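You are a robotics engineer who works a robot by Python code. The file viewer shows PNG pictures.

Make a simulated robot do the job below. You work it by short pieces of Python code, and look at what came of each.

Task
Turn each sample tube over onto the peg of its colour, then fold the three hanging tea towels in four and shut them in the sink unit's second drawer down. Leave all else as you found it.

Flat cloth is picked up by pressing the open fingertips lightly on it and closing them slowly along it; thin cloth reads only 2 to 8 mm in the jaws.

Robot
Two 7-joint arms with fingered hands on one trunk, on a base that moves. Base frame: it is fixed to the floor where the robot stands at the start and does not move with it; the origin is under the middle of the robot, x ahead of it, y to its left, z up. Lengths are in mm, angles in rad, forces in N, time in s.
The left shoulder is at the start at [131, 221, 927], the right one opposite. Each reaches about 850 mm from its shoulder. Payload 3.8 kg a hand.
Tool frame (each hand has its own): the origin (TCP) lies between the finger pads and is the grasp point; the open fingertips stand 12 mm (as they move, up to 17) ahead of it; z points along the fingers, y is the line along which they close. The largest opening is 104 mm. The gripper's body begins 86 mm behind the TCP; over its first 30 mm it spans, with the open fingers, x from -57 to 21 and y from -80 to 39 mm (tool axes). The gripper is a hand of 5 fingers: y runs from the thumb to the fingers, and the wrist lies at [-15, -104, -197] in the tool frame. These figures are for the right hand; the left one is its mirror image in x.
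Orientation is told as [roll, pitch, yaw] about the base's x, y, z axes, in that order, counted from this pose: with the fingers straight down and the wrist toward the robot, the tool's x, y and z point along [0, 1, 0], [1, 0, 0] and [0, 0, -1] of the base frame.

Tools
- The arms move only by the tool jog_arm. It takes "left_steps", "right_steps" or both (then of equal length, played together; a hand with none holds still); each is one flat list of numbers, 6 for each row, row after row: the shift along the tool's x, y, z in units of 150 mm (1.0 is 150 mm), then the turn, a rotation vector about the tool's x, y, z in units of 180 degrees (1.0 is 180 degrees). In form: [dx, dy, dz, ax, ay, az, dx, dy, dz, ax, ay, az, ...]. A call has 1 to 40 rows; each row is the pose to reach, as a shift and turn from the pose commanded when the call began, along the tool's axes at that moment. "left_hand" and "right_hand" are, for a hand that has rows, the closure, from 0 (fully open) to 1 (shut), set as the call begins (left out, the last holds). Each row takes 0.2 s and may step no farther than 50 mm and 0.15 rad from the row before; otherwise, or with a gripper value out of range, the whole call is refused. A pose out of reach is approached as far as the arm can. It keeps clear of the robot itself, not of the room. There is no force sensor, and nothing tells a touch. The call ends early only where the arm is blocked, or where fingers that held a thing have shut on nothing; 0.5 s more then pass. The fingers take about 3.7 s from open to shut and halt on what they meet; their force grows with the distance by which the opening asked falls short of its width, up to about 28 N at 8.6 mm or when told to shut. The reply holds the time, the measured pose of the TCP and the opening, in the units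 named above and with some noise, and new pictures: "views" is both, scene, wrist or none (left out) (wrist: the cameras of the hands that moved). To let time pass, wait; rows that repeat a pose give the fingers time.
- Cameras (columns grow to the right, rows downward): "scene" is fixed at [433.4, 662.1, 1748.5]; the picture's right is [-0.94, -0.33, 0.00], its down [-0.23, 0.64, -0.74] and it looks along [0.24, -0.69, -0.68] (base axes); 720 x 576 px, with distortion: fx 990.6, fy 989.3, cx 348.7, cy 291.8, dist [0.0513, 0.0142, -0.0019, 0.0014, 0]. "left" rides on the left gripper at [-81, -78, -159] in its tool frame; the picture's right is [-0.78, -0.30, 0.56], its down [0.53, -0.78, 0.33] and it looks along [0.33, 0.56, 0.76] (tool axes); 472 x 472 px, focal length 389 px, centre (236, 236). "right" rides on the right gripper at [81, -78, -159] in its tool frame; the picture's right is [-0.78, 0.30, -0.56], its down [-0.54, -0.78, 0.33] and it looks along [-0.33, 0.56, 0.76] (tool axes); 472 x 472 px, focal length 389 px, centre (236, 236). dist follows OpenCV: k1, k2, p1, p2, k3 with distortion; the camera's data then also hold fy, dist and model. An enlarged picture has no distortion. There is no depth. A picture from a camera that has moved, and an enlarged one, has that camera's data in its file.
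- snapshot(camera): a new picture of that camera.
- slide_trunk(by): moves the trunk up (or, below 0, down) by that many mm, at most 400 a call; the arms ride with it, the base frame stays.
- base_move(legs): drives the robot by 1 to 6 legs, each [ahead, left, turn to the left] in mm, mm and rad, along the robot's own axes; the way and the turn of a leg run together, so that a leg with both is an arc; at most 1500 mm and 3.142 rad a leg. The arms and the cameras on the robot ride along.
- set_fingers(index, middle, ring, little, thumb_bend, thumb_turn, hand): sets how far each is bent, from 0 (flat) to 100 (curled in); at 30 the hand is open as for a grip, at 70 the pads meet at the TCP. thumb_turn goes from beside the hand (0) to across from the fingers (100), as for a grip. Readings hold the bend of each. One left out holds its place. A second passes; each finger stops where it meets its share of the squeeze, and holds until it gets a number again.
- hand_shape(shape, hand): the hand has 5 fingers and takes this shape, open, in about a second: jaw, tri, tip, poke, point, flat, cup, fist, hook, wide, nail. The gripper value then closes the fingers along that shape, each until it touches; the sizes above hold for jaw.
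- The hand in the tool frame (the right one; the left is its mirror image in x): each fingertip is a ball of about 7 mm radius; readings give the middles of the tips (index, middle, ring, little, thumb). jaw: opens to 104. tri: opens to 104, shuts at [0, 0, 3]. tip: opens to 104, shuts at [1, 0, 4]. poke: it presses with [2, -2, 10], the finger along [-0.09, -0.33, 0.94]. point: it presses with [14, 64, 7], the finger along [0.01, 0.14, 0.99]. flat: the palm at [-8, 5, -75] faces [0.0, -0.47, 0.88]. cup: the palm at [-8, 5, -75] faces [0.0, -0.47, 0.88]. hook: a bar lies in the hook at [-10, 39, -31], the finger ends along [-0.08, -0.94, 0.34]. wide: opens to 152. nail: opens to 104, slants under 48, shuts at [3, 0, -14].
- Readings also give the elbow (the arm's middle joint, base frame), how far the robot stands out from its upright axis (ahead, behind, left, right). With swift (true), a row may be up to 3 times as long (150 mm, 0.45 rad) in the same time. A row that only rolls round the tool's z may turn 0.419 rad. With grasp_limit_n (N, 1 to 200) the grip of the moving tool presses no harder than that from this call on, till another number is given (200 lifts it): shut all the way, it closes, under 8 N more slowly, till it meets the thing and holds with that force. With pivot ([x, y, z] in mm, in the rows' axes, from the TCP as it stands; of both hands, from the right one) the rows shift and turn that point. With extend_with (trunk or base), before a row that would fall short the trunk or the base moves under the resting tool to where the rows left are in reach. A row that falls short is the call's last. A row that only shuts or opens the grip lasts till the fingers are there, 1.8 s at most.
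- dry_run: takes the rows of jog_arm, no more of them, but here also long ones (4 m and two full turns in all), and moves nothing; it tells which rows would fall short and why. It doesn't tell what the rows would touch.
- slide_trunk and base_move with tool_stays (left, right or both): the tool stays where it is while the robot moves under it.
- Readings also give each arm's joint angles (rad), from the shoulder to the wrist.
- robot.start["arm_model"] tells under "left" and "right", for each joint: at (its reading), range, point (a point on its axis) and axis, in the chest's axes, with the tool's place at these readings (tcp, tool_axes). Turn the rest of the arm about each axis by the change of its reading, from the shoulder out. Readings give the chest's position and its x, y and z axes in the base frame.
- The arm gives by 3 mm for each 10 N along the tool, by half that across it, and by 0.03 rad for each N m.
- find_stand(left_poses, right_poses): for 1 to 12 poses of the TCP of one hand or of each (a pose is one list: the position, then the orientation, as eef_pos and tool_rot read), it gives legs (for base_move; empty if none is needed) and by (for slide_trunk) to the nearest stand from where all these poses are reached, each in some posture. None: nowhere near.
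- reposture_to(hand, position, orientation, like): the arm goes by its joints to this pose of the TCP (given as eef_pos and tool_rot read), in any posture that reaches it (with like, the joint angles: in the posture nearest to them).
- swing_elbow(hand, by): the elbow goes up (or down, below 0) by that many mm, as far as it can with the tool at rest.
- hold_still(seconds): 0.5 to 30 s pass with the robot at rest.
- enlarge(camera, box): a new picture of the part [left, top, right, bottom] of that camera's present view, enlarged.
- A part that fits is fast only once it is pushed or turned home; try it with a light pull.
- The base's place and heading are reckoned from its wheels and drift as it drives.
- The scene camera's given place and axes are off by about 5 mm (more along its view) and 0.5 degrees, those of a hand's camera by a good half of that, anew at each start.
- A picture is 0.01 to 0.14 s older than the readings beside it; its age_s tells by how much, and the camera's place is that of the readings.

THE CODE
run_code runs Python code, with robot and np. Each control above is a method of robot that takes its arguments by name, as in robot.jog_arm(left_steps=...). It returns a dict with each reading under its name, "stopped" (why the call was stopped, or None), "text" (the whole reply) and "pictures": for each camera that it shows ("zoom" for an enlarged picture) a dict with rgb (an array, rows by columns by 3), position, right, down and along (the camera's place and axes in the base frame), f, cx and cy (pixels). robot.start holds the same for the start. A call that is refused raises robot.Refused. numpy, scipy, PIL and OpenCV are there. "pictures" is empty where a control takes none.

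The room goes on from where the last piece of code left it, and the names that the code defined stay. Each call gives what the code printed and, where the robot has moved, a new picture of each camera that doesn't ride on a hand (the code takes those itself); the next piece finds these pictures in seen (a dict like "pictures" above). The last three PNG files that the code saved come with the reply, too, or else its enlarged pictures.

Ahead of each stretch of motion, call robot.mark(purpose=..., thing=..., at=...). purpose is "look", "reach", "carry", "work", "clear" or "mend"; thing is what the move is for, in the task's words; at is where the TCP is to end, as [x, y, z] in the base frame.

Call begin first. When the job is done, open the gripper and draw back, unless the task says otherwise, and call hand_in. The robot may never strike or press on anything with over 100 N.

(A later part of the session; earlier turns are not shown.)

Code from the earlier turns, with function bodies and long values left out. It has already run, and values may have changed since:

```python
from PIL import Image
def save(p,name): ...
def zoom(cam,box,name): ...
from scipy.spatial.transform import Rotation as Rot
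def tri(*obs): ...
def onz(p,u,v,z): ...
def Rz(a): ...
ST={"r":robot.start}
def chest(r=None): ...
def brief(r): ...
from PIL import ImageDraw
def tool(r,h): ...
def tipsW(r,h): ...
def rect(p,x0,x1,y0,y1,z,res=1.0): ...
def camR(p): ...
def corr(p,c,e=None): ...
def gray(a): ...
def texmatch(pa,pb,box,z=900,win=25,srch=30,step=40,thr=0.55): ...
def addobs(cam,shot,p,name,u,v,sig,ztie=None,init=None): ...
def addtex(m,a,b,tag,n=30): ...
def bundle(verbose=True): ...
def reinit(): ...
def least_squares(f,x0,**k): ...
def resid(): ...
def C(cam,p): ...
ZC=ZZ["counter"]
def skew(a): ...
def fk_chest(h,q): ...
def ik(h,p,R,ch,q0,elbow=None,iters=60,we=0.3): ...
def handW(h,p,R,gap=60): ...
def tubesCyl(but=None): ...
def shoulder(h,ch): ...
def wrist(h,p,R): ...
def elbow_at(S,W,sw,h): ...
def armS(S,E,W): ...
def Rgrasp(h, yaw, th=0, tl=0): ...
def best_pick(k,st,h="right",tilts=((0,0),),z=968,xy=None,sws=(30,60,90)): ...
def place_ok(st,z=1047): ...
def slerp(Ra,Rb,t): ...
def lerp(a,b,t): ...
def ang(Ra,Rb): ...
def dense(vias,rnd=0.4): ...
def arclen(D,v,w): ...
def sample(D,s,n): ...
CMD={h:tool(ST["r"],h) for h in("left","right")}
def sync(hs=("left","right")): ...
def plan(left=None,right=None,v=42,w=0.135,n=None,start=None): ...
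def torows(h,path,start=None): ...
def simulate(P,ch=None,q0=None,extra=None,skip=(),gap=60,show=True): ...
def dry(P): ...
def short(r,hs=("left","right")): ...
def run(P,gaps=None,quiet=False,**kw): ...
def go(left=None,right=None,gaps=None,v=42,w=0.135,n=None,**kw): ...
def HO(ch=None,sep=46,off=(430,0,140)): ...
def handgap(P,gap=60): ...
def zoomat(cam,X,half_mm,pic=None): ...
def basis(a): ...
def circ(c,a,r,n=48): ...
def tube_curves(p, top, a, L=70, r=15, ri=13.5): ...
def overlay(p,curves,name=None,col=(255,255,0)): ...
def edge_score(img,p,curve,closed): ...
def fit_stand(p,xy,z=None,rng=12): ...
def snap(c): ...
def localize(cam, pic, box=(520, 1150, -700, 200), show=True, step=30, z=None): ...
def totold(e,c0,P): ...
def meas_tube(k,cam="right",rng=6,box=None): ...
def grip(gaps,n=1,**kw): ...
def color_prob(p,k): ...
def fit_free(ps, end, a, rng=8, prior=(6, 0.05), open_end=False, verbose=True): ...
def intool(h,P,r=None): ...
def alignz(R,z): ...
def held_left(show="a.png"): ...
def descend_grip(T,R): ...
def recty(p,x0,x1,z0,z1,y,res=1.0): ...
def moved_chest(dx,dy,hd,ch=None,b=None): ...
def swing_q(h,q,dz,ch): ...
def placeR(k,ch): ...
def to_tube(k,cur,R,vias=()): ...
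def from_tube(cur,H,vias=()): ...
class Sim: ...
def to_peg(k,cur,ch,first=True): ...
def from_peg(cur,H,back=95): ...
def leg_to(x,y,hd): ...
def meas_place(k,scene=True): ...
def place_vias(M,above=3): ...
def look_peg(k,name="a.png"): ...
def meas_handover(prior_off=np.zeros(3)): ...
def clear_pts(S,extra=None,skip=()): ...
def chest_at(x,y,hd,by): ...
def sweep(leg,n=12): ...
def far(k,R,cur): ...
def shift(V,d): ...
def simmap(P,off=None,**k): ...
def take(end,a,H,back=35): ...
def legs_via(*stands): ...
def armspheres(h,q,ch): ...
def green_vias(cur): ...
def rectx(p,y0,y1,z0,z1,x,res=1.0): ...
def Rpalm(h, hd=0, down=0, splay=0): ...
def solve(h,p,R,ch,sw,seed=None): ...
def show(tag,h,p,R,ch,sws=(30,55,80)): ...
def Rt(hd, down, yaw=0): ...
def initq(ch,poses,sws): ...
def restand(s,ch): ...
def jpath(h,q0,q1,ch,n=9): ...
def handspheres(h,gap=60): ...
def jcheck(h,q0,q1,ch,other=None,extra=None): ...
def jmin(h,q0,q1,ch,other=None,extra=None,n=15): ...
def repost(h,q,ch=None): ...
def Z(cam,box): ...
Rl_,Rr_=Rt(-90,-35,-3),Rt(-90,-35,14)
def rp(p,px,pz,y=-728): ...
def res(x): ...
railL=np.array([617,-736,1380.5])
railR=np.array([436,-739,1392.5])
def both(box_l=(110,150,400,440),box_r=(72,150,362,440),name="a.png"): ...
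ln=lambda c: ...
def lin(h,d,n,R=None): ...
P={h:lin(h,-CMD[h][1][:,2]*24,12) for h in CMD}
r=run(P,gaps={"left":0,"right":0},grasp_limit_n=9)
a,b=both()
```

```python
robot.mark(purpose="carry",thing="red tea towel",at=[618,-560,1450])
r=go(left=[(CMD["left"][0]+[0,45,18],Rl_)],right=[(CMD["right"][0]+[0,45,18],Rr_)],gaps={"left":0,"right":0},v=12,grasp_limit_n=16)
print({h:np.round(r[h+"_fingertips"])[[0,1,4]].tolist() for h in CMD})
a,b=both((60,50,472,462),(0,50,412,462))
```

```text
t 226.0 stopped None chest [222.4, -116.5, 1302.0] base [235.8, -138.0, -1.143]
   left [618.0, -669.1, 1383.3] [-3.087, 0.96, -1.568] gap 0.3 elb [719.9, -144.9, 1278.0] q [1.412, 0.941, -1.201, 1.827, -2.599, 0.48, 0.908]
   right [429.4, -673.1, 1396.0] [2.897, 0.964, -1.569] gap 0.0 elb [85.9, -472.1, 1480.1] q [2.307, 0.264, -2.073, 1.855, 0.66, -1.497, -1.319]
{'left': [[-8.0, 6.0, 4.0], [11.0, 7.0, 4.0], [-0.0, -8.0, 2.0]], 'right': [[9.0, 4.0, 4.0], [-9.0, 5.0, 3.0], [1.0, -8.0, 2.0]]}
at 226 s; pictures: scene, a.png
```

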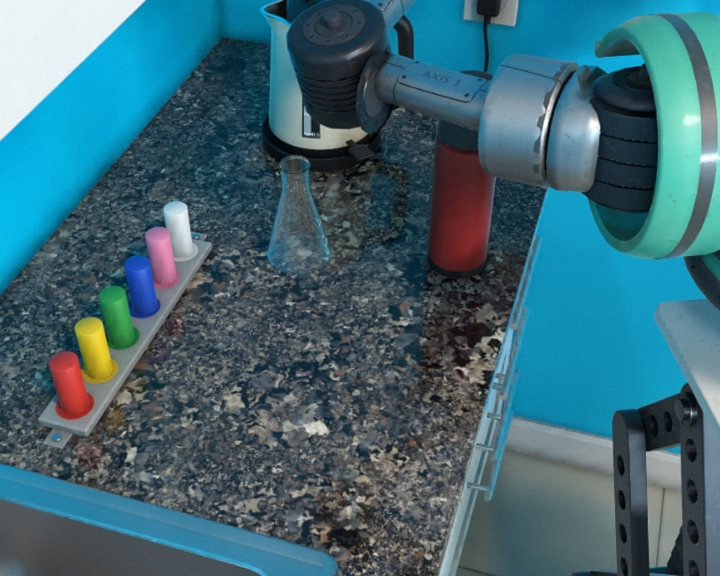

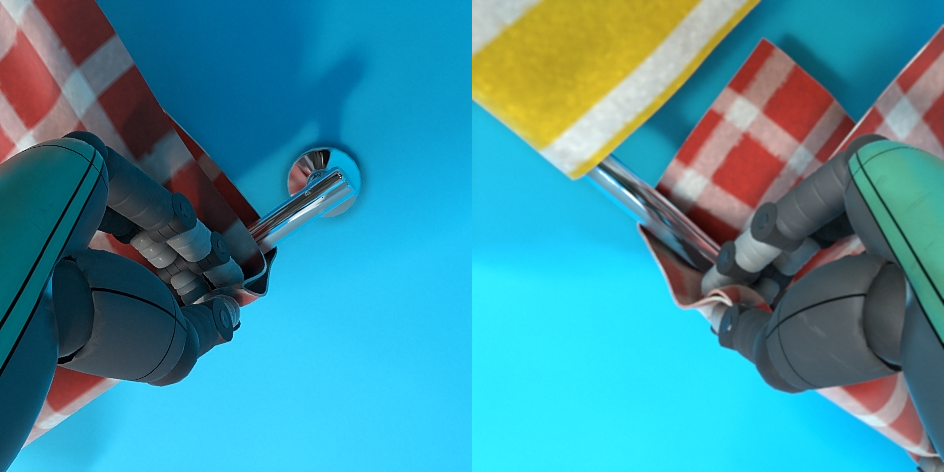

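```python
def pair(c,sep,hd,down,yl,yr,dz=(0,0)):
    # two TCPs, sep apart across heading hd; c is the right one
    u=Rz(np.radians(hd))@np.array([0,1,0.]);c=np.array(c,float)
    return (c+u*sep+[0,0,dz[0]],Rt(hd,down,yl)),(c+[0,0,dz[1]],Rt(hd,down,yr))
def two(cs,**k):
    V=[pair(*c,**k) for c in cs];return dict(left=[v[0] for v in V],right=[v[1] for v in V])
s0=Sim(chest())
offV=two([([430,-540,1495],186,-90,-25,-3,14)],dz=(-11,0))
P=s0.go("off",**offV,but="all",skip=("towels","rwall"))
for st in((205,290,-55),(225,310,-60),(180,270,-50)):
    s=Sim(chest(),s0.q);print(st);restand(s,moved_chest(st[0],st[1],np.radians(st[2])))
    s.go("lay0",**two([([526,-170,1330],184,-90,10,3,16),([526,-215,1155],184,-90,45,3,16)]),but="all")
    s.go("lay1",**two([([526,-120,1090],184,-90,48,3,16),([526,60,945],184,-90,48,3,16),([526,100,932],184,-90,48,3,16)]),but="all")
    s.go("up",**two([([526,150,1000],184,-90,48,3,16)]),but="all",gap=20)
```

```text
off: left 6 rows; hand (169, 'thermos0', 0) arm (36, 'wallcab6', 5) err 0.0 jm 0.34 q [ 1.79  1.24 -1.16  2.09 -1.85  0.83  0.57] elbow [ 731.  -54. 1336.]
right 6 rows; hand (264, 'thermos0', 0) arm (268, 'thermos13', 0) err 0.0 jm 0.3 q [ 2.51  0.21 -1.71  1.85  1.13 -1.71 -1.5 ] elbow [  85. -421. 1531.]
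(205, 290, -55)
  stand: {'left': (array([ 652.,  -36., 1484.]), (68, 'wallcab6'), (59, 'wallcab2')), 'right': (array([ 469.,  -70., 1495.]), (366, 'wallcab13'), (296, 'wallcab22'))}
lay0: left 11 rows; hand (-4, 'wallcab2', 5) arm (61, 'wallcab6', 2) err 7.9 jm 0.03 q [ 1.7  -0.09 -1.56  0.07 -1.55  1.53 -0.42] elbow [ 511.  137. 1332.]
right 11 rows; hand (75, 'thermos28', 10) arm (225, 'thermos13', 10) err 0.0 jm 0.31 q [ 1.77  0.24 -1.66  1.16  1.64 -1.37 -1.79] elbow [ 160. -109. 1351.]
lay1: left 11 rows; hand (-14, 'counter18', 10) arm (55, 'counter13', 10) err 1240.0 jm 0.03 q [ 0.95 -0.37 -1.82  0.06 -1.81  1.37 -2.91] elbow [ 401.  159. 1138.]
right 11 rows; hand (-12, 'counter18', 10) arm (201, 'counter13', 10) err 0.0 jm 0.26 q [ 1.48 -0.14 -1.93  1.56  1.23 -1.12 -0.88] elbow [ 247.  -43. 1260.]
up: left 4 rows; hand (10, 'counter18', 0) arm (80, 'counter13', 0) err 1666.2 jm 0.03 q [ 1.8  -0.34 -0.69  0.06 -0.88  1.98 -2.97] elbow [ 446.  125. 1378.]
right 4 rows; hand (10, 'counter15', 0) arm (211, 'counter13', 0) err 0.0 jm 0.19 q [ 1.57 -0.21 -1.81  1.64  1.31 -1.26 -0.79] elbow [ 263.  -28. 1290.]
(225, 310, -60)
  stand: {'left': (array([ 642.,  -54., 1484.]), (40, 'wallcab6'), (53, 'wallcab2')), 'right': (array([ 457.,  -72., 1495.]), (359, 'wallcab13'), (305, 'wallcab22'))}
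lay0: left 11 rows; hand (-3, 'wallcab2', 4) arm (37, 'wallcab6', 1) err 0.0 jm 0.37 q [ 1.69  0.13 -1.53  0.4  -1.58  1.54 -0.22] elbow [ 575.  158. 1332.]
right 11 rows; hand (75, 'thermos28', 10) arm (225, 'thermos13', 10) err 0.0 jm 0.31 q [ 1.76  0.16 -1.65  1.07  1.65 -1.37 -1.9 ] elbow [ 166.  -74. 1348.]
lay1: left 11 rows; hand (-14, 'counter18', 10) arm (80, 'wallcab6', 4) err 0.0 jm 0.48 q [ 1.34  1.31 -1.75  1.96 -1.86  1.13  0.23] elbow [ 708.  459. 1270.]
right 11 rows; hand (-12, 'counter18', 10) arm (201, 'counter13', 10) err 0.0 jm 0.27 q [ 1.49 -0.13 -1.94  1.6   1.23 -1.11 -0.94] elbow [ 236.  -28. 1261.]
up: left 4 rows; hand (10, 'counter18', 0) arm (83, 'wallcab6', 1) err 0.0 jm 0.34 q [ 1.43  1.56 -1.68  2.17 -1.78  1.27  0.15] elbow [ 690.  524. 1293.]
right 4 rows; hand (10, 'counter15', 0) arm (211, 'counter13', 0) err 0.0 jm 0.21 q [ 1.58 -0.19 -1.81  1.69  1.31 -1.24 -0.85] elbow [ 252.  -16. 1291.]
(180, 270, -50)
  stand: {'left': (array([ 654.,  -16., 1484.]), (107, 'wallcab6'), (73, 'wallcab2')), 'right': (array([ 475.,  -66., 1495.]), (378, 'wallcab13'), (295, 'wallcab22'))}
lay0: left 12 rows; hand (-3, 'wallcab2', 5) arm (82, 'wallcab13', 6) err 143.3 jm 0.03 q [ 1.69 -0.12 -1.56  0.06 -1.53  1.53 -0.47] elbow [ 489.  139. 1331.]
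right 12 rows; hand (75, 'thermos28', 11) arm (225, 'thermos13', 11) err 0.0 jm 0.3 q [ 1.78  0.29 -1.67  1.22  1.62 -1.38 -1.7 ] elbow [ 157. -138. 1353.]
lay1: left 11 rows; hand (-14, 'counter18', 10) arm (104, 'thermos13', 7) err 1183.6 jm 0.03 q [ 1.52 -0.37 -1.59  0.06 -1.57  1.56 -2.97] elbow [ 422.  113. 1282.]
right 11 rows; hand (-12, 'counter18', 10) arm (201, 'counter13', 10) err 0.0 jm 0.24 q [ 1.48 -0.16 -1.93  1.5   1.25 -1.14 -0.84] elbow [ 254.  -53. 1259.]
up: left 4 rows; hand (10, 'counter18', 0) arm (89, 'thermos13', 0) err 1609.2 jm 0.03 q [ 2.26 -0.37 -1.07  0.06 -1.11  1.98 -2.97] elbow [ 383.  164. 1475.]
right 4 rows; hand (10, 'counter15', 0) arm (211, 'counter13', 0) err 0.0 jm 0.16 q [ 1.57 -0.24 -1.8   1.55  1.32 -1.27 -0.77] elbow [ 270.  -35. 1288.]
at 226 s; pictures: none, as the robot has not moved
```

```python
offV=two([([430,-555,1490],185,-90,-25,-3,14)],dz=(-11,0))
r=go(**offV,v=26)
print({h:np.round(r[h+"_fingertips"])[[0,1,4]].tolist() for h in CMD})
a,b=both((0,0,472,472),(0,0,472,472))
for st in((215,235,-58),(220,215,-60)):
    s=Sim(chest());print(st);restand(s,moved_chest(st[0],st[1],np.radians(st[2])))
    s.go("lay0",**two([([480,-175,1300],184,-90,10,0,15),([526,-205,1160],184,-90,45,3,16)]),but="all",gap=4)
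    s.go("lay1",**two([([526,-120,1090],184,-90,48,3,16),([526,60,945],184,-90,48,3,16),([526,100,932],184,-90,48,3,16)]),but="all",gap=4)
    s.go("up",**two([([526,150,1000],184,-90,48,3,16)]),but="all",gap=20)
print(sweep(leg_to(215,235,np.radians(-58)),6))
```

```text
t 229.6 stopped None chest [222.4, -116.4, 1301.9] base [235.8, -138.0, -1.143]
   left [614.1, -554.6, 1479.0] [-3.084, 1.134, -1.564] gap 0.3 elb [731.0, -66.0, 1338.0] q [1.794, 1.206, -1.197, 2.065, -1.895, 0.813, 0.595]
   right [429.7, -554.6, 1490.8] [2.902, 1.137, -1.566] gap 0.0 elb [81.0, -426.9, 1527.0] q [2.494, 0.223, -1.73, 1.852, 1.11, -1.679, -1.503]
{'left': [[-8.0, 6.0, 4.0], [11.0, 7.0, 4.0], [-0.0, -8.0, 2.0]], 'right': [[9.0, 4.0, 4.0], [-9.0, 5.0, 3.0], [1.0, -8.0, 2.0]]}
(215, 235, -58)
  stand: {'left': (array([ 644., -128., 1479.]), (50, 'wallcab6'), (58, 'wallcab2')), 'right': (array([ 461., -153., 1490.]), (362, 'wallcab13'), (316, 'wallcab22'))}
lay0: left 11 rows; hand (27, 'wallcab2', 4) arm (50, 'wallcab6', 0) err 0.0 jm 0.46 q [ 1.71  0.56 -1.55  1.12 -1.56  1.55  0.04] elbow [ 656.  186. 1332.]
right 11 rows; hand (95, 'thermos28', 10) arm (234, 'thermos13', 10) err 0.0 jm 0.32 q [ 1.8   0.21 -1.65  1.36  1.63 -1.38 -1.61] elbow [ 157. -155. 1361.]
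lay1: left 11 rows; hand (5, 'counter18', 10) arm (73, 'wallcab6', 3) err 0.0 jm 0.44 q [ 1.35  1.51 -1.8   2.08 -1.88  1.09  0.13] elbow [ 677.  454. 1283.]
right 11 rows; hand (6, 'counter15', 10) arm (201, 'counter13', 10) err 0.0 jm 0.11 q [ 1.48 -0.29 -1.95  1.57  1.23 -1.14 -0.78] elbow [ 268.  -66. 1262.]
up: left 4 rows; hand (10, 'counter18', 0) arm (101, 'wallcab6', 0) err 0.0 jm 0.25 q [ 1.43  1.77 -1.72  2.26 -1.78  1.23 -0.01] elbow [ 639.  518. 1302.]
right 4 rows; hand (10, 'counter15', 0) arm (211, 'counter13', 0) err 0.5 jm 0.03 q [ 1.56 -0.37 -1.81  1.61  1.3  -1.29 -0.71] elbow [ 284.  -47. 1288.]
(220, 215, -60)
  stand: {'left': (array([ 636., -163., 1479.]), (42, 'wallcab6'), (59, 'wallcab2')), 'right': (array([ 453., -181., 1490.]), (364, 'wallcab13'), (325, 'thermos16'))}
lay0: left 11 rows; hand (29, 'wallcab2', 4) arm (43, 'wallcab6', 0) err 0.0 jm 0.44 q [ 1.7   0.7  -1.53  1.3  -1.57  1.56  0.11] elbow [ 680.  186. 1329.]
right 11 rows; hand (95, 'thermos28', 10) arm (234, 'thermos13', 10) err 0.0 jm 0.32 q [ 1.81  0.17 -1.64  1.39  1.63 -1.38 -1.57] elbow [ 158. -168. 1362.]
lay1: left 11 rows; hand (5, 'counter18', 10) arm (64, 'wallcab6', 1) err 0.0 jm 0.36 q [ 1.32  1.63 -1.81  2.15 -1.91  1.06  0.12] elbow [ 675.  450. 1291.]
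right 11 rows; hand (6, 'counter15', 10) arm (201, 'counter13', 10) err 0.0 jm 0.05 q [ 1.48 -0.36 -1.96  1.56  1.23 -1.15 -0.75] elbow [ 274.  -72. 1261.]
up: left 4 rows; hand (10, 'counter18', 0) arm (98, 'wallcab6', 0) err 0.0 jm 0.19 q [ 1.39  1.91 -1.71  2.33 -1.78  1.2  -0.04] elbow [ 628.  514. 1311.]
right 4 rows; hand (10, 'counter15', 0) arm (211, 'counter13', 0) err 20.4 jm 0.03 q [ 1.29 -0.37 -1.7   1.6   1.07 -1.5  -0.77] elbow [ 273.  -58. 1220.]
[(236, -138, -65, (41, 'wallcab6')), (236, -63, -64, (24, 'wallcab6')), (233, 12, -62, (28, 'wallcab6')), (229, 86, -61, (33, 'wallcab6')), (223, 161, -59, (41, 'wallcab6')), (215, 235, -58, (50, 'wallcab6'))]
at 230 s; pictures: scene, a.png
```

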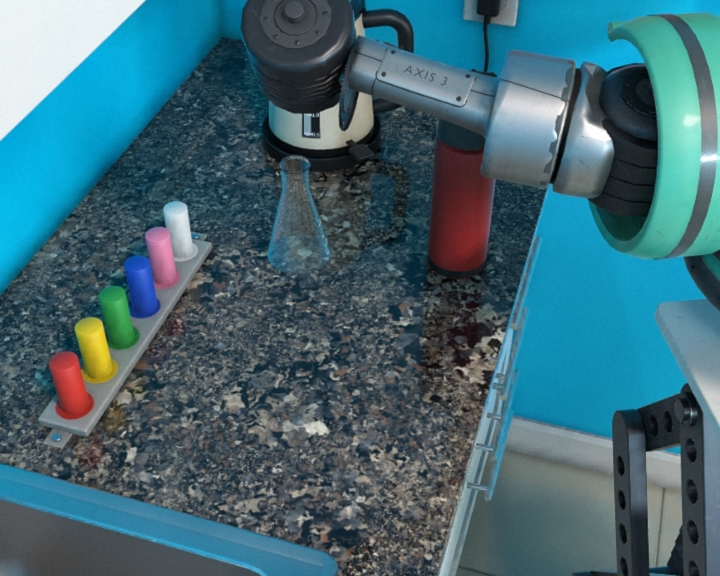

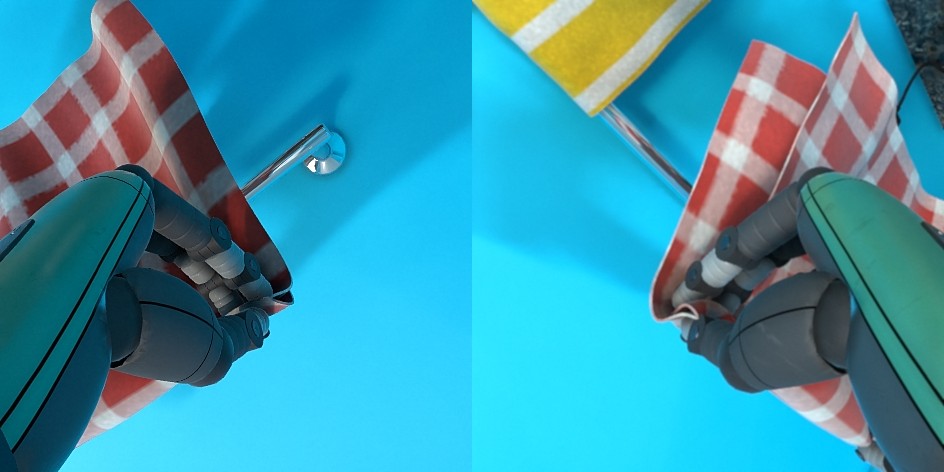

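```python
robot.mark(purpose="carry",thing="red tea towel",at=[526,100,932])
lgs=legs_via((208,-70,np.radians(-64)),(208,245,np.radians(-57)))
r=robot.base_move(legs=lgs);short(r);sync()
L15=snap("left");R15=snap("right")
eL=localize("left",L15,(520,1150,-760,100),step=25);eR=localize("right",R15,(520,1150,-760,100),step=25)
```

```text
t 233.5 stopped None chest [189.2, 274.3, 1302.2] base [202.6, 256.0, -0.986]
   left [644.0, -98.1, 1479.2] [-3.086, 1.134, -1.41] gap 0.3 elb [684.1, 402.9, 1338.0] q [1.794, 1.206, -1.197, 2.063, -1.895, 0.813, 0.595]
   right [461.5, -127.0, 1490.0] [2.901, 1.136, -1.41] gap 0.0 elb [96.9, -53.8, 1526.9] q [2.494, 0.225, -1.73, 1.854, 1.11, -1.677, -1.503]
few matches 0
few matches 2
at 234 s; pictures: scene, left.png, right.png
```

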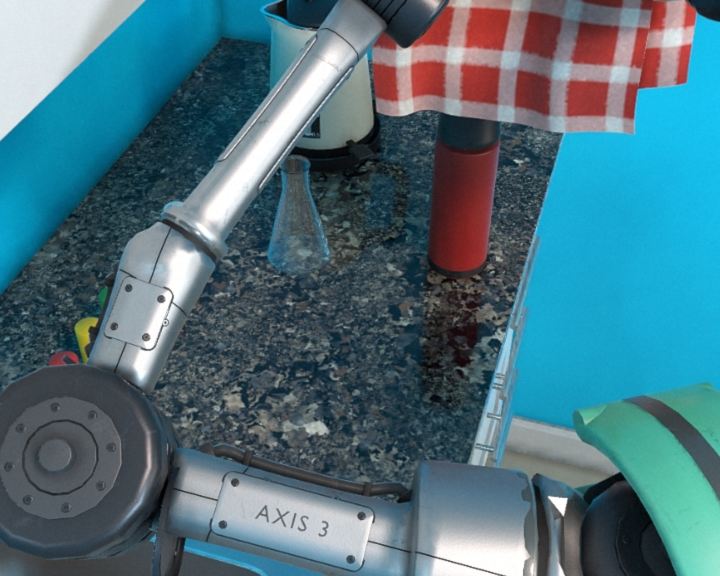

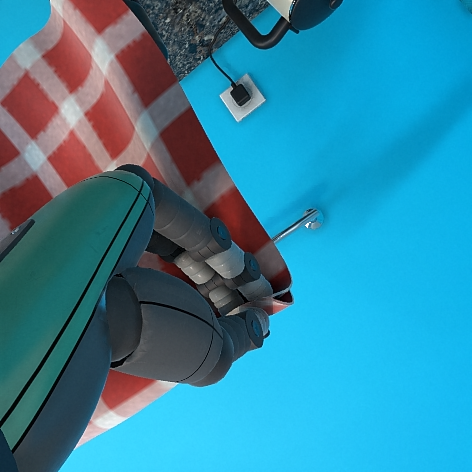

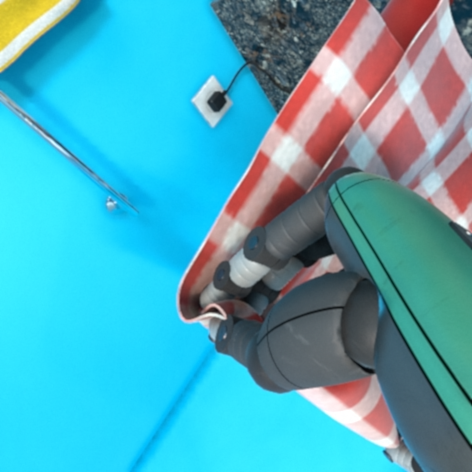

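```python
V=two([([470,-160,1300],184,-90,10,0,15),([526,-190,1180],184,-90,42,3,16)],dz=(-8,0))
P=plan(**V,v=32);simulate(P,gap=4);o=dry(P)
r=run(P)
L16=snap("left");R16=snap("right")
eL=localize("left",L16,(520,1150,-760,100),step=25);eR=localize("right",R16,(520,1150,-760,100),step=25)
```

```text
left 12 rows; hand (30, 'wallcab2', 6) arm (60, 'wallcab6', 2) err 0.0 jm 0.46 q [ 1.71  0.53 -1.54  1.07 -1.56  1.51 -0.  ] elbow [ 644.  210. 1335.]
right 12 rows; hand (107, 'thermos28', 11) arm (260, 'thermos13', 11) err 0.0 jm 0.32 q [ 1.84  0.2  -1.66  1.34  1.62 -1.4  -1.61] elbow [ 158. -133. 1372.]
DRY: every row is in reach
t 239.3 stopped None chest [189.0, 274.0, 1302.2] base [202.6, 255.8, -0.986]
   left [710.9, -189.9, 1171.5] [-0.054, 0.841, 1.567] gap 0.0 elb [643.9, 211.0, 1333.9] q [1.705, 0.539, -1.524, 1.082, -1.569, 1.513, -0.003]
   right [525.3, -190.1, 1179.9] [-0.281, 0.832, 1.564] gap 0.0 elb [156.9, -134.0, 1370.9] q [1.838, 0.204, -1.646, 1.339, 1.614, -1.405, -1.602]
left n 130 pose error [-0.07  7.57  1.93 -6.91 -5.42 23.05] med res 0.12
right n 93 pose error [ 0.49 -3.46 -6.88 19.2   0.52  7.4 ] med res 0.12
at 239 s; pictures: scene, left.png, right.png
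```

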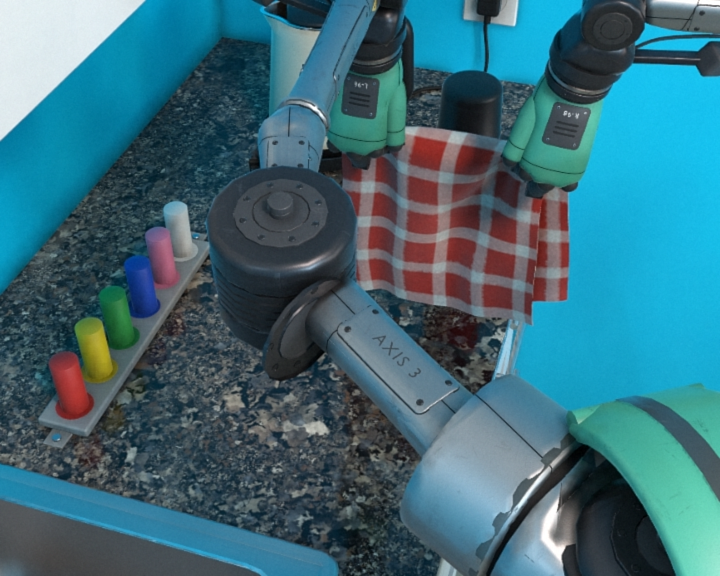

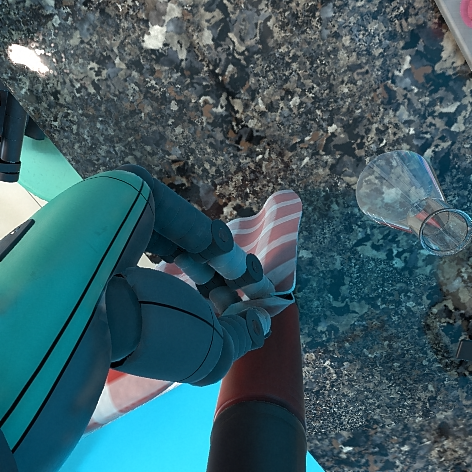

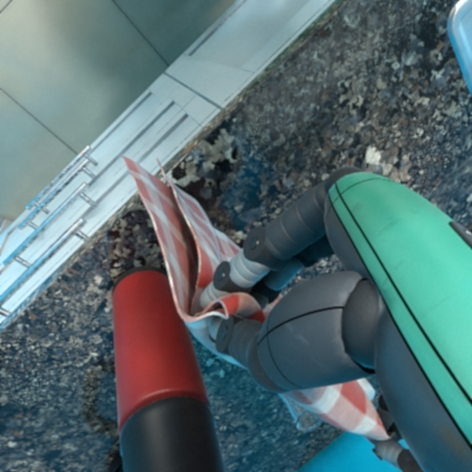

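```python
def true_of(e,c0,P): return c0+e[:3]+Rot.from_rotvec(e[3:]*1e-3).as_matrix()@(np.array(P,float)-c0)
def SC(): return C("scene",robot.snapshot(camera="scene")["pictures"]["scene"])
S16=SC();Rc=corr(C("right",R16),np.zeros(6),eR);Lc=corr(C("left",L16),np.zeros(6),eL)
print("front right",tri((S16,531,323),(Rc,158,160)),"back right",tri((S16,567,299),(Rc,123,157)))
cL=C("left",L16)["position"];cR=C("right",R16)["position"]
print("TCP true",true_of(eL,cL,tool(ST["r"],"left")[0]),true_of(eR,cR,tool(ST["r"],"right")[0]))
print("left low",onz(Lc,297,193,945),"edge",onz(Rc,335,3,ZC),onz(Rc,5,330,ZC),onz(Lc,75,170,ZC))
zz=zoom("scene",[330,110,590,340],"a.png")
```

```text
front right (array([ 509.35, -184.72,  953.99]), [0.3, 0.3]) back right (array([ 476.59, -200.06,  988.63]), [1.2, 1.2])
TCP true [ 713.41 -185.1  1173.55] [ 526.04 -189.84 1172.11]
left low [ 740.93 -200.91  945.  ] edge [526.61  51.43 910.42] [ 547.54 -451.96  910.42] [535.98 -44.27 910.42]
a.png (579, 720, 3) {'position': array([ 433.4,  662.1, 1748.5]), 'right': array([-0.94, -0.33,  0.  ]), 'down': array([-0.23,  0.64, -0.74]), 'along': array([ 0.24, -0.69, -0.68]), 'f': 2494.4, 'cx': 81.0, 'cy': 457.0, 'age_s': 0.038}
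at 240 s; pictures: a.png
```

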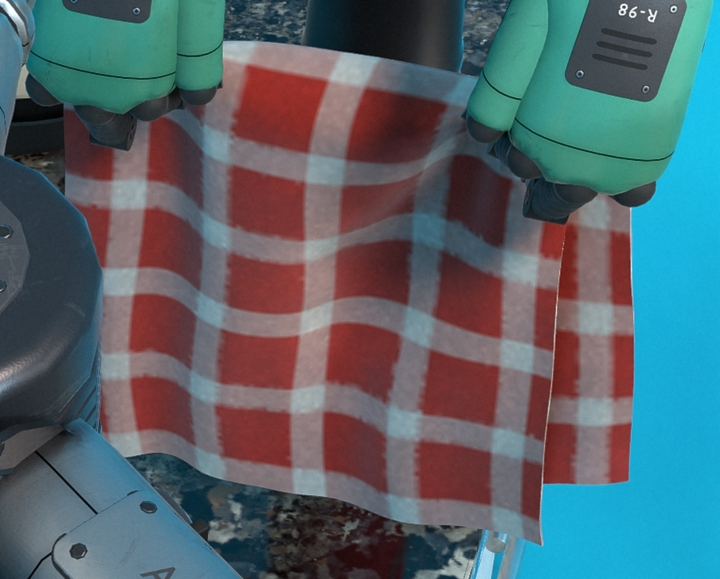

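```python
offL=true_of(eL,cL,tool(ST["r"],"left")[0])-tool(ST["r"],"left")[0];offR=true_of(eR,cR,tool(ST["r"],"right")[0])-tool(ST["r"],"right")[0]
def totrue(V,oL,oR): return dict(left=shift(V["left"],-oL),right=shift(V["right"],-oR))
V=totrue(two([([524,-160,1130],192,-90,44,3,14),([523,-70,1060],194,-90,46,3,14),([522,45,950],194,-90,48,3,14),([521,92,933],194,-90,48,3,14)]),offL-[2,0,0],offR-[2,0,0])
P=plan(**V,v=22);simulate(P,gap=4);o=dry(P)
robot.mark(purpose="work",thing="red tea towel",at=[521,92,933])
r=run(P)
L17=snap("left");R17=snap("right")
eL=localize("left",L17,(520,1150,-500,200),step=25);eR=localize("right",R17,(520,1150,-500,200),step=25)
```

```text
left 19 rows; hand (4, 'counter18', 18) arm (86, 'wallcab6', 6) err 0.0 jm 0.5 q [ 1.35  1.36 -1.76  1.94 -1.84  1.11  0.11] elbow [ 676.  444. 1274.]
right 19 rows; hand (16, 'counter18', 18) arm (210, 'counter13', 18) err 0.0 jm 0.17 q [ 1.5  -0.23 -1.93  1.54  1.28 -1.16 -0.84] elbow [ 256.  -60. 1266.]
DRY: every row is in reach
t 244.4 stopped None chest [188.9, 274.6, 1302.7] base [202.6, 255.8, -0.986]
   left [714.9, 87.1, 931.0] [-0.051, 0.738, 1.573] gap 0.0 elb [676.0, 443.9, 1275.0] q [1.358, 1.358, -1.778, 1.944, -1.836, 1.1, 0.103]
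   right [522.5, 91.9, 941.5] [-0.247, 0.735, 1.571] gap 0.0 elb [234.1, -60.1, 1198.1] q [1.232, -0.161, -1.724, 1.546, 1.028, -1.384, -0.939]
left n 11 pose error [-4.09  5.01  1.98 -1.33  0.15 19.75] med res 0.22
few matches 0
at 245 s; pictures: scene, left.png, right.png
```

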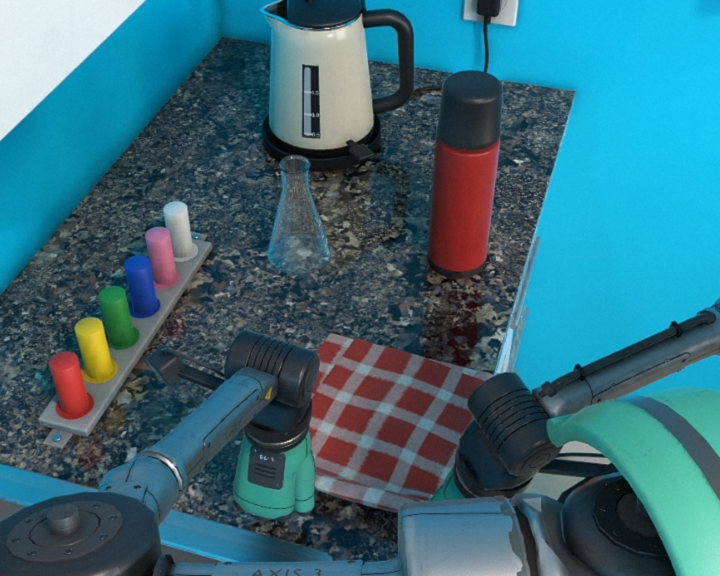

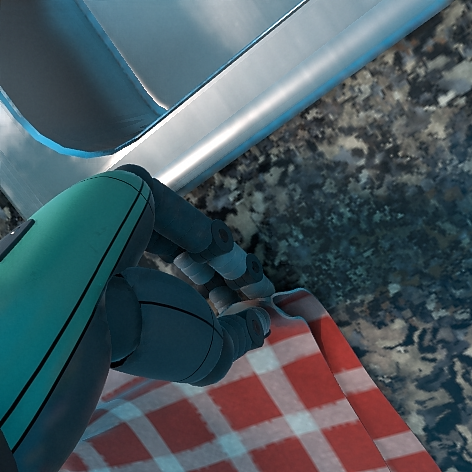

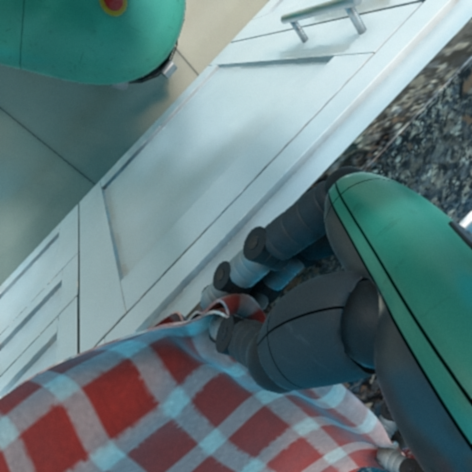

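```python
zs=Z("scene",[290,310,530,530]);Lc=corr(C("left",L17),np.zeros(6),eL);Rc=corr(C("right",R17),np.zeros(6),np.array([-3,-4,-7,15,0,7.]))
def gridded(im,x1,y1,res,step=50):
    im=Image.fromarray(im);d=ImageDraw.Draw(im);Hh,W=im.height,im.width
    for x in np.arange(np.floor(x1/step)*step,x1-Hh*res,-step): i=(x1-x)/res;d.line([0,i,12,i],fill=(255,255,0));d.text((14,i-5),str(int(x)),fill=(255,255,0))
    for y in np.arange(np.floor(y1/step)*step,y1-W*res,-step): j=(y1-y)/res;d.line([j,0,j,12],fill=(255,255,0));d.text((j-10,14),str(int(y)),fill=(255,255,0))
    return np.array(im)
def top(p,box,z,res=0.7): return gridded(rect(p,*box,z,res),box[1],box[3],res)
box=(450,800,-200,160)
Image.fromarray(np.hstack([top(p,box,ZC+4) for p in(zs,Lc,Rc)])).save("a.png")
```

```text
at 247 s; pictures: a.png
```

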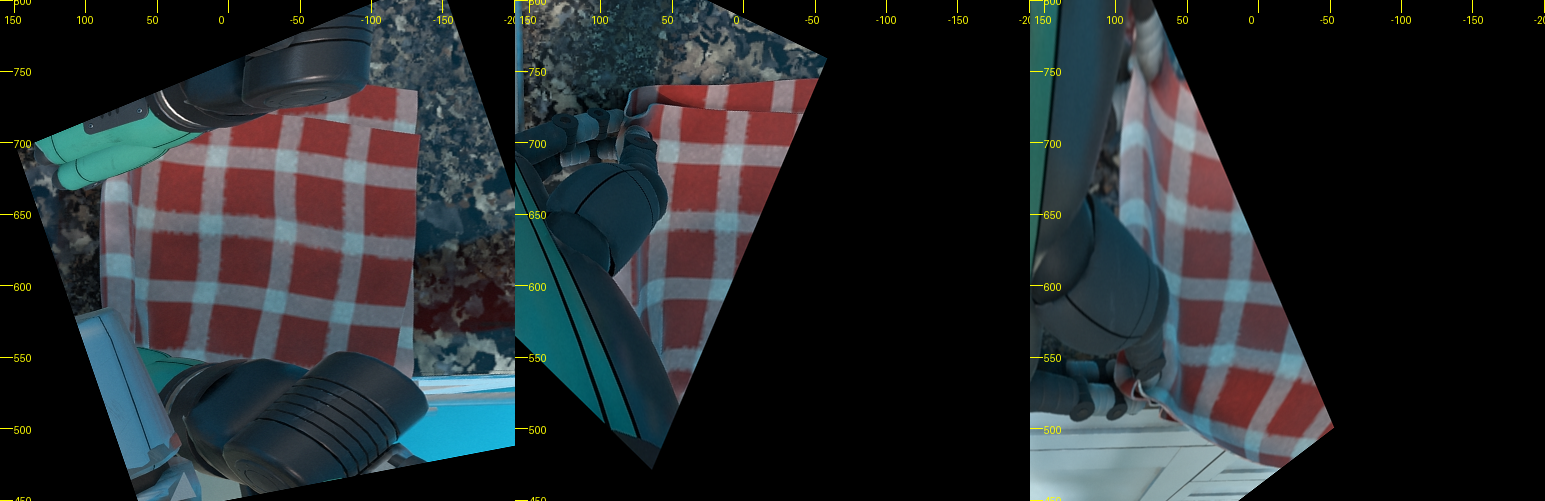

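```python
robot.mark(purpose="clear",thing="red tea towel",at=[521,140,990])
P={}
for h in CMD:
    p,R=CMD[h];P[h]=[(p+np.array(d),R) for d in([0,0,2],[0,1,4],[0,3,6],[0,8,8],[0,18,10],[0,32,16],[0,44,32],[0,48,55],[0,48,66])]
simulate(P,gap=24)
r=run(P,gaps={"left":24,"right":24})
L18=snap("left");R18=snap("right")
zs=Z("scene",[290,310,530,530]);Lc=corr(C("left",L18),np.zeros(6),eL);Rc=corr(C("right",R18),np.zeros(6),np.array([-3,-4,-7,15,0,7.]))
Image.fromarray(np.hstack([top(p,box,ZC+4) for p in(zs,Lc,Rc)])).save("a.png")
```

```text
left 9 rows; hand (-1, 'counter18', 0) arm (105, 'wallcab6', 1) err 0.0 jm 0.38 q [ 1.44  1.59 -1.71  2.13 -1.76  1.24  0.02] elbow [ 652.  506. 1295.]
right 9 rows; hand (11, 'counter18', 0) arm (212, 'counter13', 0) err 0.0 jm 0.14 q [ 1.29 -0.26 -1.63  1.6   1.09 -1.53 -0.85] elbow [ 257.  -41. 1220.]
t 249.5 stopped None chest [188.9, 274.3, 1302.1] base [202.6, 255.8, -0.986]
   left [715.5, 135.7, 996.6] [-0.052, 0.735, 1.571] gap 23.7 elb [650.9, 506.0, 1295.0] q [1.419, 1.599, -1.679, 2.133, -1.761, 1.241, 0.014]
   right [522.2, 140.2, 1006.9] [-0.246, 0.733, 1.571] gap 24.6 elb [253.2, -35.9, 1197.9] q [1.206, -0.26, -1.574, 1.602, 1.005, -1.599, -0.887]
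at 250 s; pictures: scene, left.png, right.png, a.png
```

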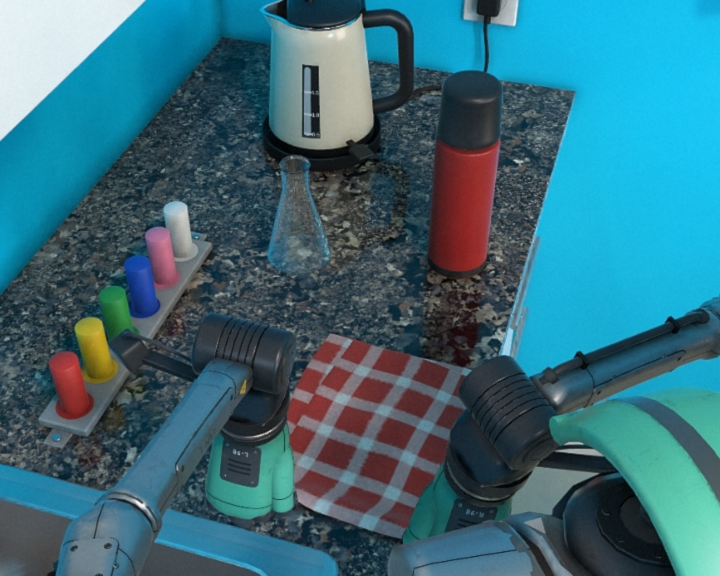

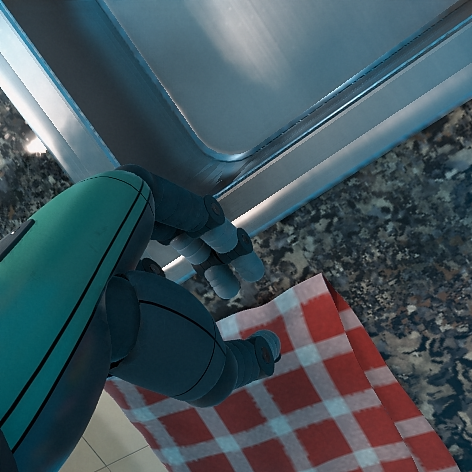

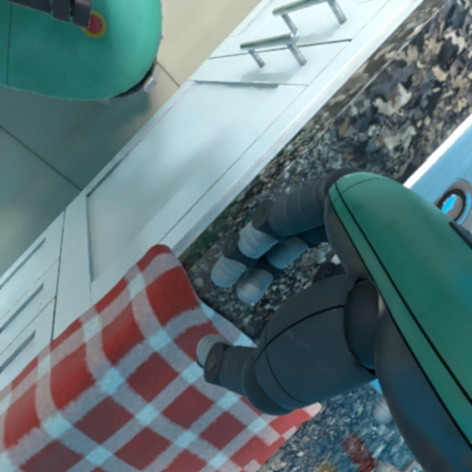

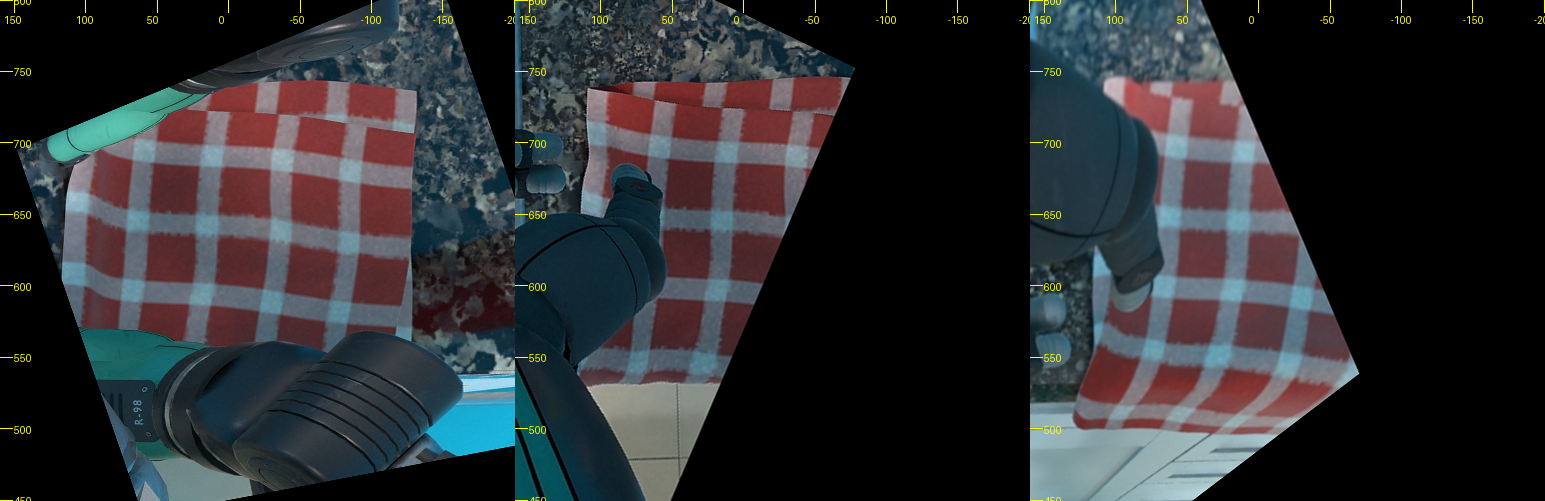

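```python
Rd=Rt(-90,68,0);offL=true_of(eL,C("left",L18)["position"],tool(ST["r"],"left")[0])-tool(ST["r"],"left")[0]
tipoff=Rd@np.array([0,19,4.])
pt=np.array([678,-98,ZC+2+7])   # ball centre at contact
hov=pt-tipoff-offL+[0,0,28]
def rel(p,b=None):
    bx,by_,bh=b or ST["r"]["robot x, y, heading"];return Rz(bh)@np.array(p,float)+[bx,by_,0]
def hdg(): return np.degrees(ST["r"]["robot x, y, heading"][2])
P=plan(left=[(hov+[5,40,25],Rd),(hov,Rd)],right=[(rel([470,-130,1030]),Rt(hdg(),25,8))],v=34);simulate(P,gap=24);o=dry(P)
robot.mark(purpose="reach",thing="red tea towel",at=[float(x) for x in hov-[0,0,28]])
r=run(P)
L19=snap("left");eL=localize("left",L19,(520,1150,-500,200),step=20)
zs=Z("scene",[290,310,560,560]);save(zs,"b.png")
```

```text
left 13 rows; hand (27, 'counter15', 12) arm (96, 'wallcab6', 3) err 0.0 jm 0.38 q [ 1.42  0.39 -1.67  0.9  -1.61  1.61 -0.06] elbow [ 617.  177. 1251.]
right 13 rows; hand (74, 'counter15', 0) arm (276, 'counter13', 0) err 0.0 jm 0.19 q [ 1.43  0.94 -1.7   2.18  0.89 -1.18 -1.87] elbow [ -50. -162. 1266.]
DRY: every row is in reach
t 252.8 stopped None chest [188.9, 274.3, 1302.3] base [202.6, 255.8, -0.986]
   left [681.0, -117.2, 955.6] [0.0, 0.383, 1.574] gap 23.7 elb [617.1, 176.0, 1252.2] q [1.424, 0.386, -1.672, 0.895, -1.606, 1.609, -0.056]
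   right [353.8, -207.2, 1029.9] [-0.138, 1.136, 2.153] gap 24.6 elb [-49.9, -161.0, 1261.9] q [1.401, 0.939, -1.672, 2.178, 0.878, -1.192, -1.873]
left n 25 pose error [ 2.12  5.84  3.1  -3.29 -1.67 21.93] med res 0.25
at 253 s; pictures: scene, left.png, b.png
```

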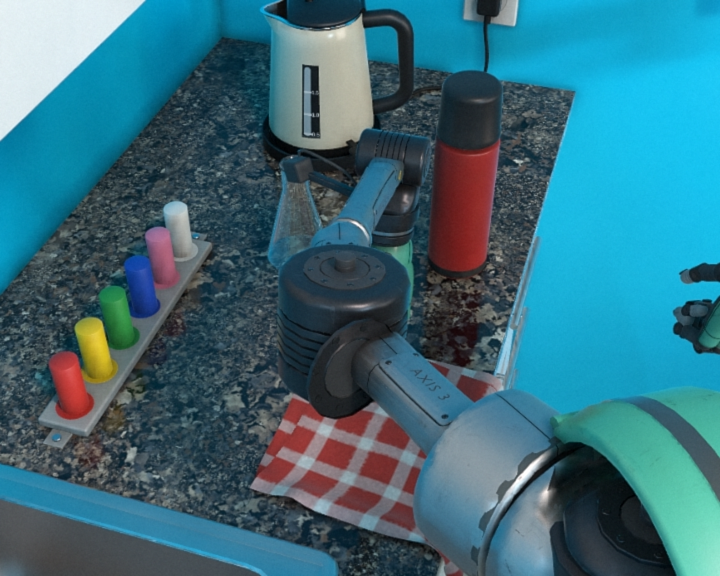

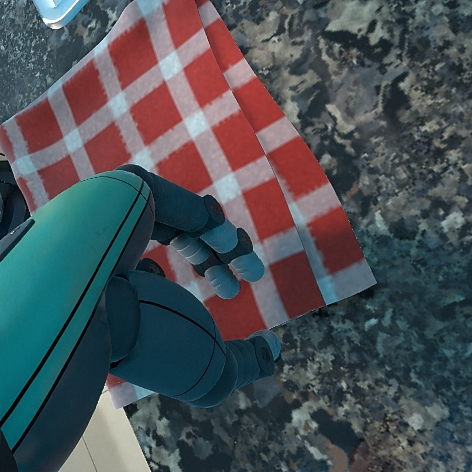

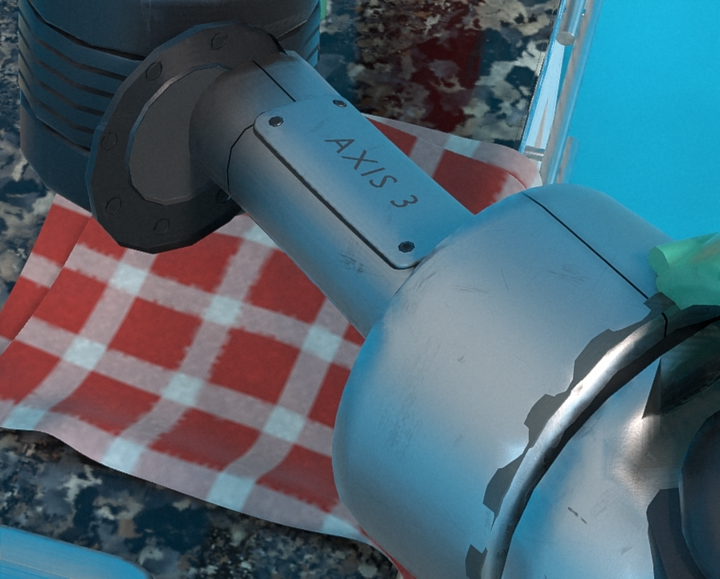

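```python
cL=C("left",L19)["position"];tt=np.array([true_of(eL,cL,t) for t in tipsW(ST["r"],"left")]);print(tt)
Lc=corr(C("left",L19),np.zeros(6),eL);print("corners",onz(Lc,326,305,ZC+4),onz(Lc,377,283,ZC+2))
dz=(ZC+2.2+7)-tt[:2,2].mean();p0=CMD["left"][0]+[-3,0,dz];print(dz)
robot.mark(purpose="work",thing="red tea towel",at=[float(x) for x in p0+[28,4,0]])
pa=lin("left",p0-CMD["left"][0]+[0,0,4],2)+[(p0,Rd)]+[(p0+np.array([16,2,0])*t,Rd) for t in(0,.25,.6,1)]
r=run({"left":pa});print(np.round(r["left_fingertips"],1)[[0,1,4]])
L20=snap("left")
Image.fromarray(np.hstack([top(corr(C("left",p),np.zeros(6),eL),(560,800,-170,140),ZC+3,.5) for p in(L19,L20)])).save("a.png")
```

```text
[[ 692.1   -97.78  948.28]
 [ 673.9   -98.22  947.49]
 [ 657.33  -99.58 1012.3 ]
 [ 646.02  -99.86 1019.19]
 [ 682.74 -132.68  963.66]]
corners [ 707.91 -132.07  914.42] [ 738.13 -134.31  912.42]
-28.27016926923841
t 254.6 stopped None chest [188.9, 274.1, 1302.3] base [202.6, 255.8, -0.986]
   left [695.0, -115.8, 928.0] [0.0, 0.383, 1.574] gap 23.7 elb [607.8, 170.0, 1238.1] q [1.377, 0.346, -1.682, 0.778, -1.618, 1.562, -0.129]
[[ -7.4  19.3   3.9]
 [  8.9  18.7   4.3]
 [  0.9 -19.5   2.4]]
at 255 s; pictures: scene, left.png, a.png
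```

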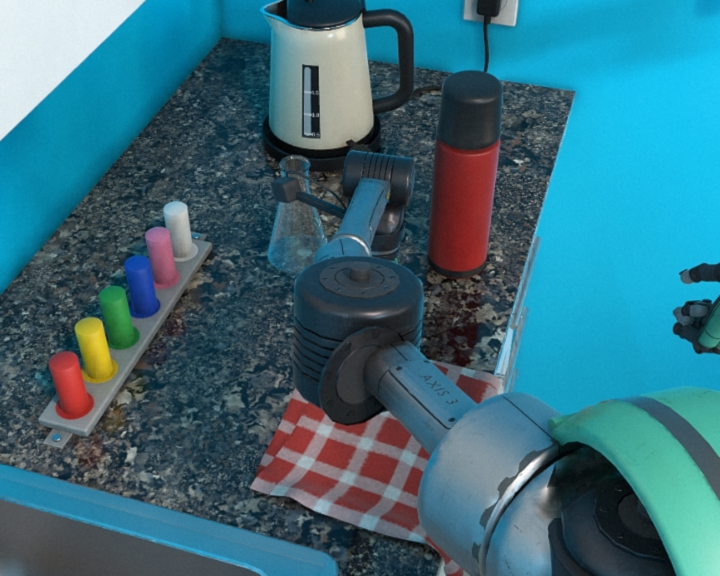

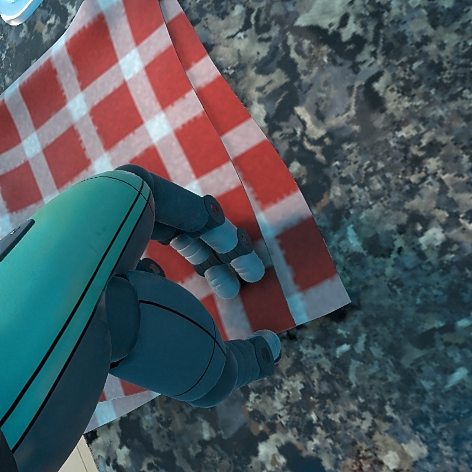

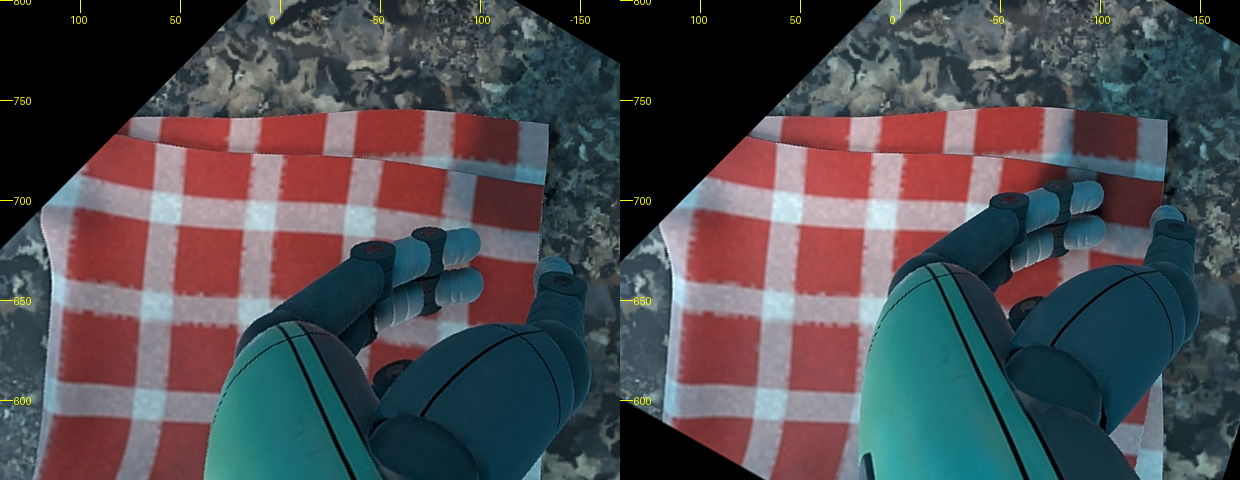

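```python
e2=localize("left",L20,(520,1150,-500,200),step=15)
cL=C("left",L20)["position"];tt=np.array([true_of(e2,cL,t) for t in tipsW(ST["r"],"left")]);print(tt[[0,1,4]]-[0,0,ZC+7])
a=Z("left",[170,200,330,360]);save(a,"a.png")
```

```text
left n 34 pose error [ 2.08  7.47  3.62 -8.34 -1.96 23.17] med res 0.35
[[ 704.17  -95.13    3.01]
 [ 687.9   -96.26    2.84]
 [ 696.77 -130.63   19.18]]
at 255 s; pictures: a.png
```

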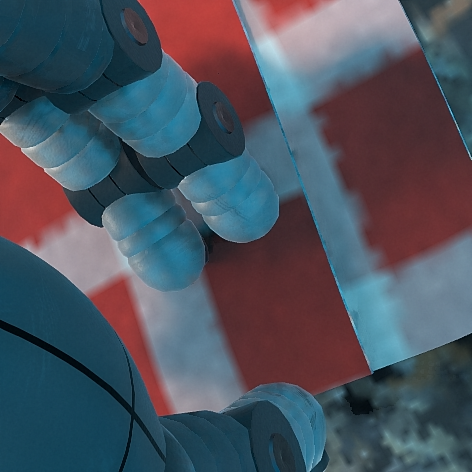

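```python
p0=CMD["left"][0]+[-2,0,-3.5]
pa=[(p0,Rd)]*2+[(p0+np.array([12,1.5,0])*t,Rd) for t in(.25,.6,1)]
r=run({"left":pa});print(np.round(r["left_fingertips"],1)[[0,1,4]])
L21=snap("left")
Image.fromarray(np.hstack([top(corr(C("left",p),np.zeros(6),e2),(560,800,-170,140),ZC+2,.5) for p in(L20,L21)])).save("a.png")
```

```text
t 256.1 stopped None chest [188.1, 274.6, 1302.2] base [202.6, 255.8, -0.986]
   left [703.6, -114.1, 925.3] [0.0, 0.381, 1.574] gap 23.7 elb [605.0, 167.9, 1237.0] q [1.372, 0.333, -1.682, 0.73, -1.618, 1.557, -0.166]
[[ -9.1  18.1   4.2]
 [  9.5  18.9   3.4]
 [  0.9 -19.5   2.4]]
at 256 s; pictures: scene, left.png, a.png
```

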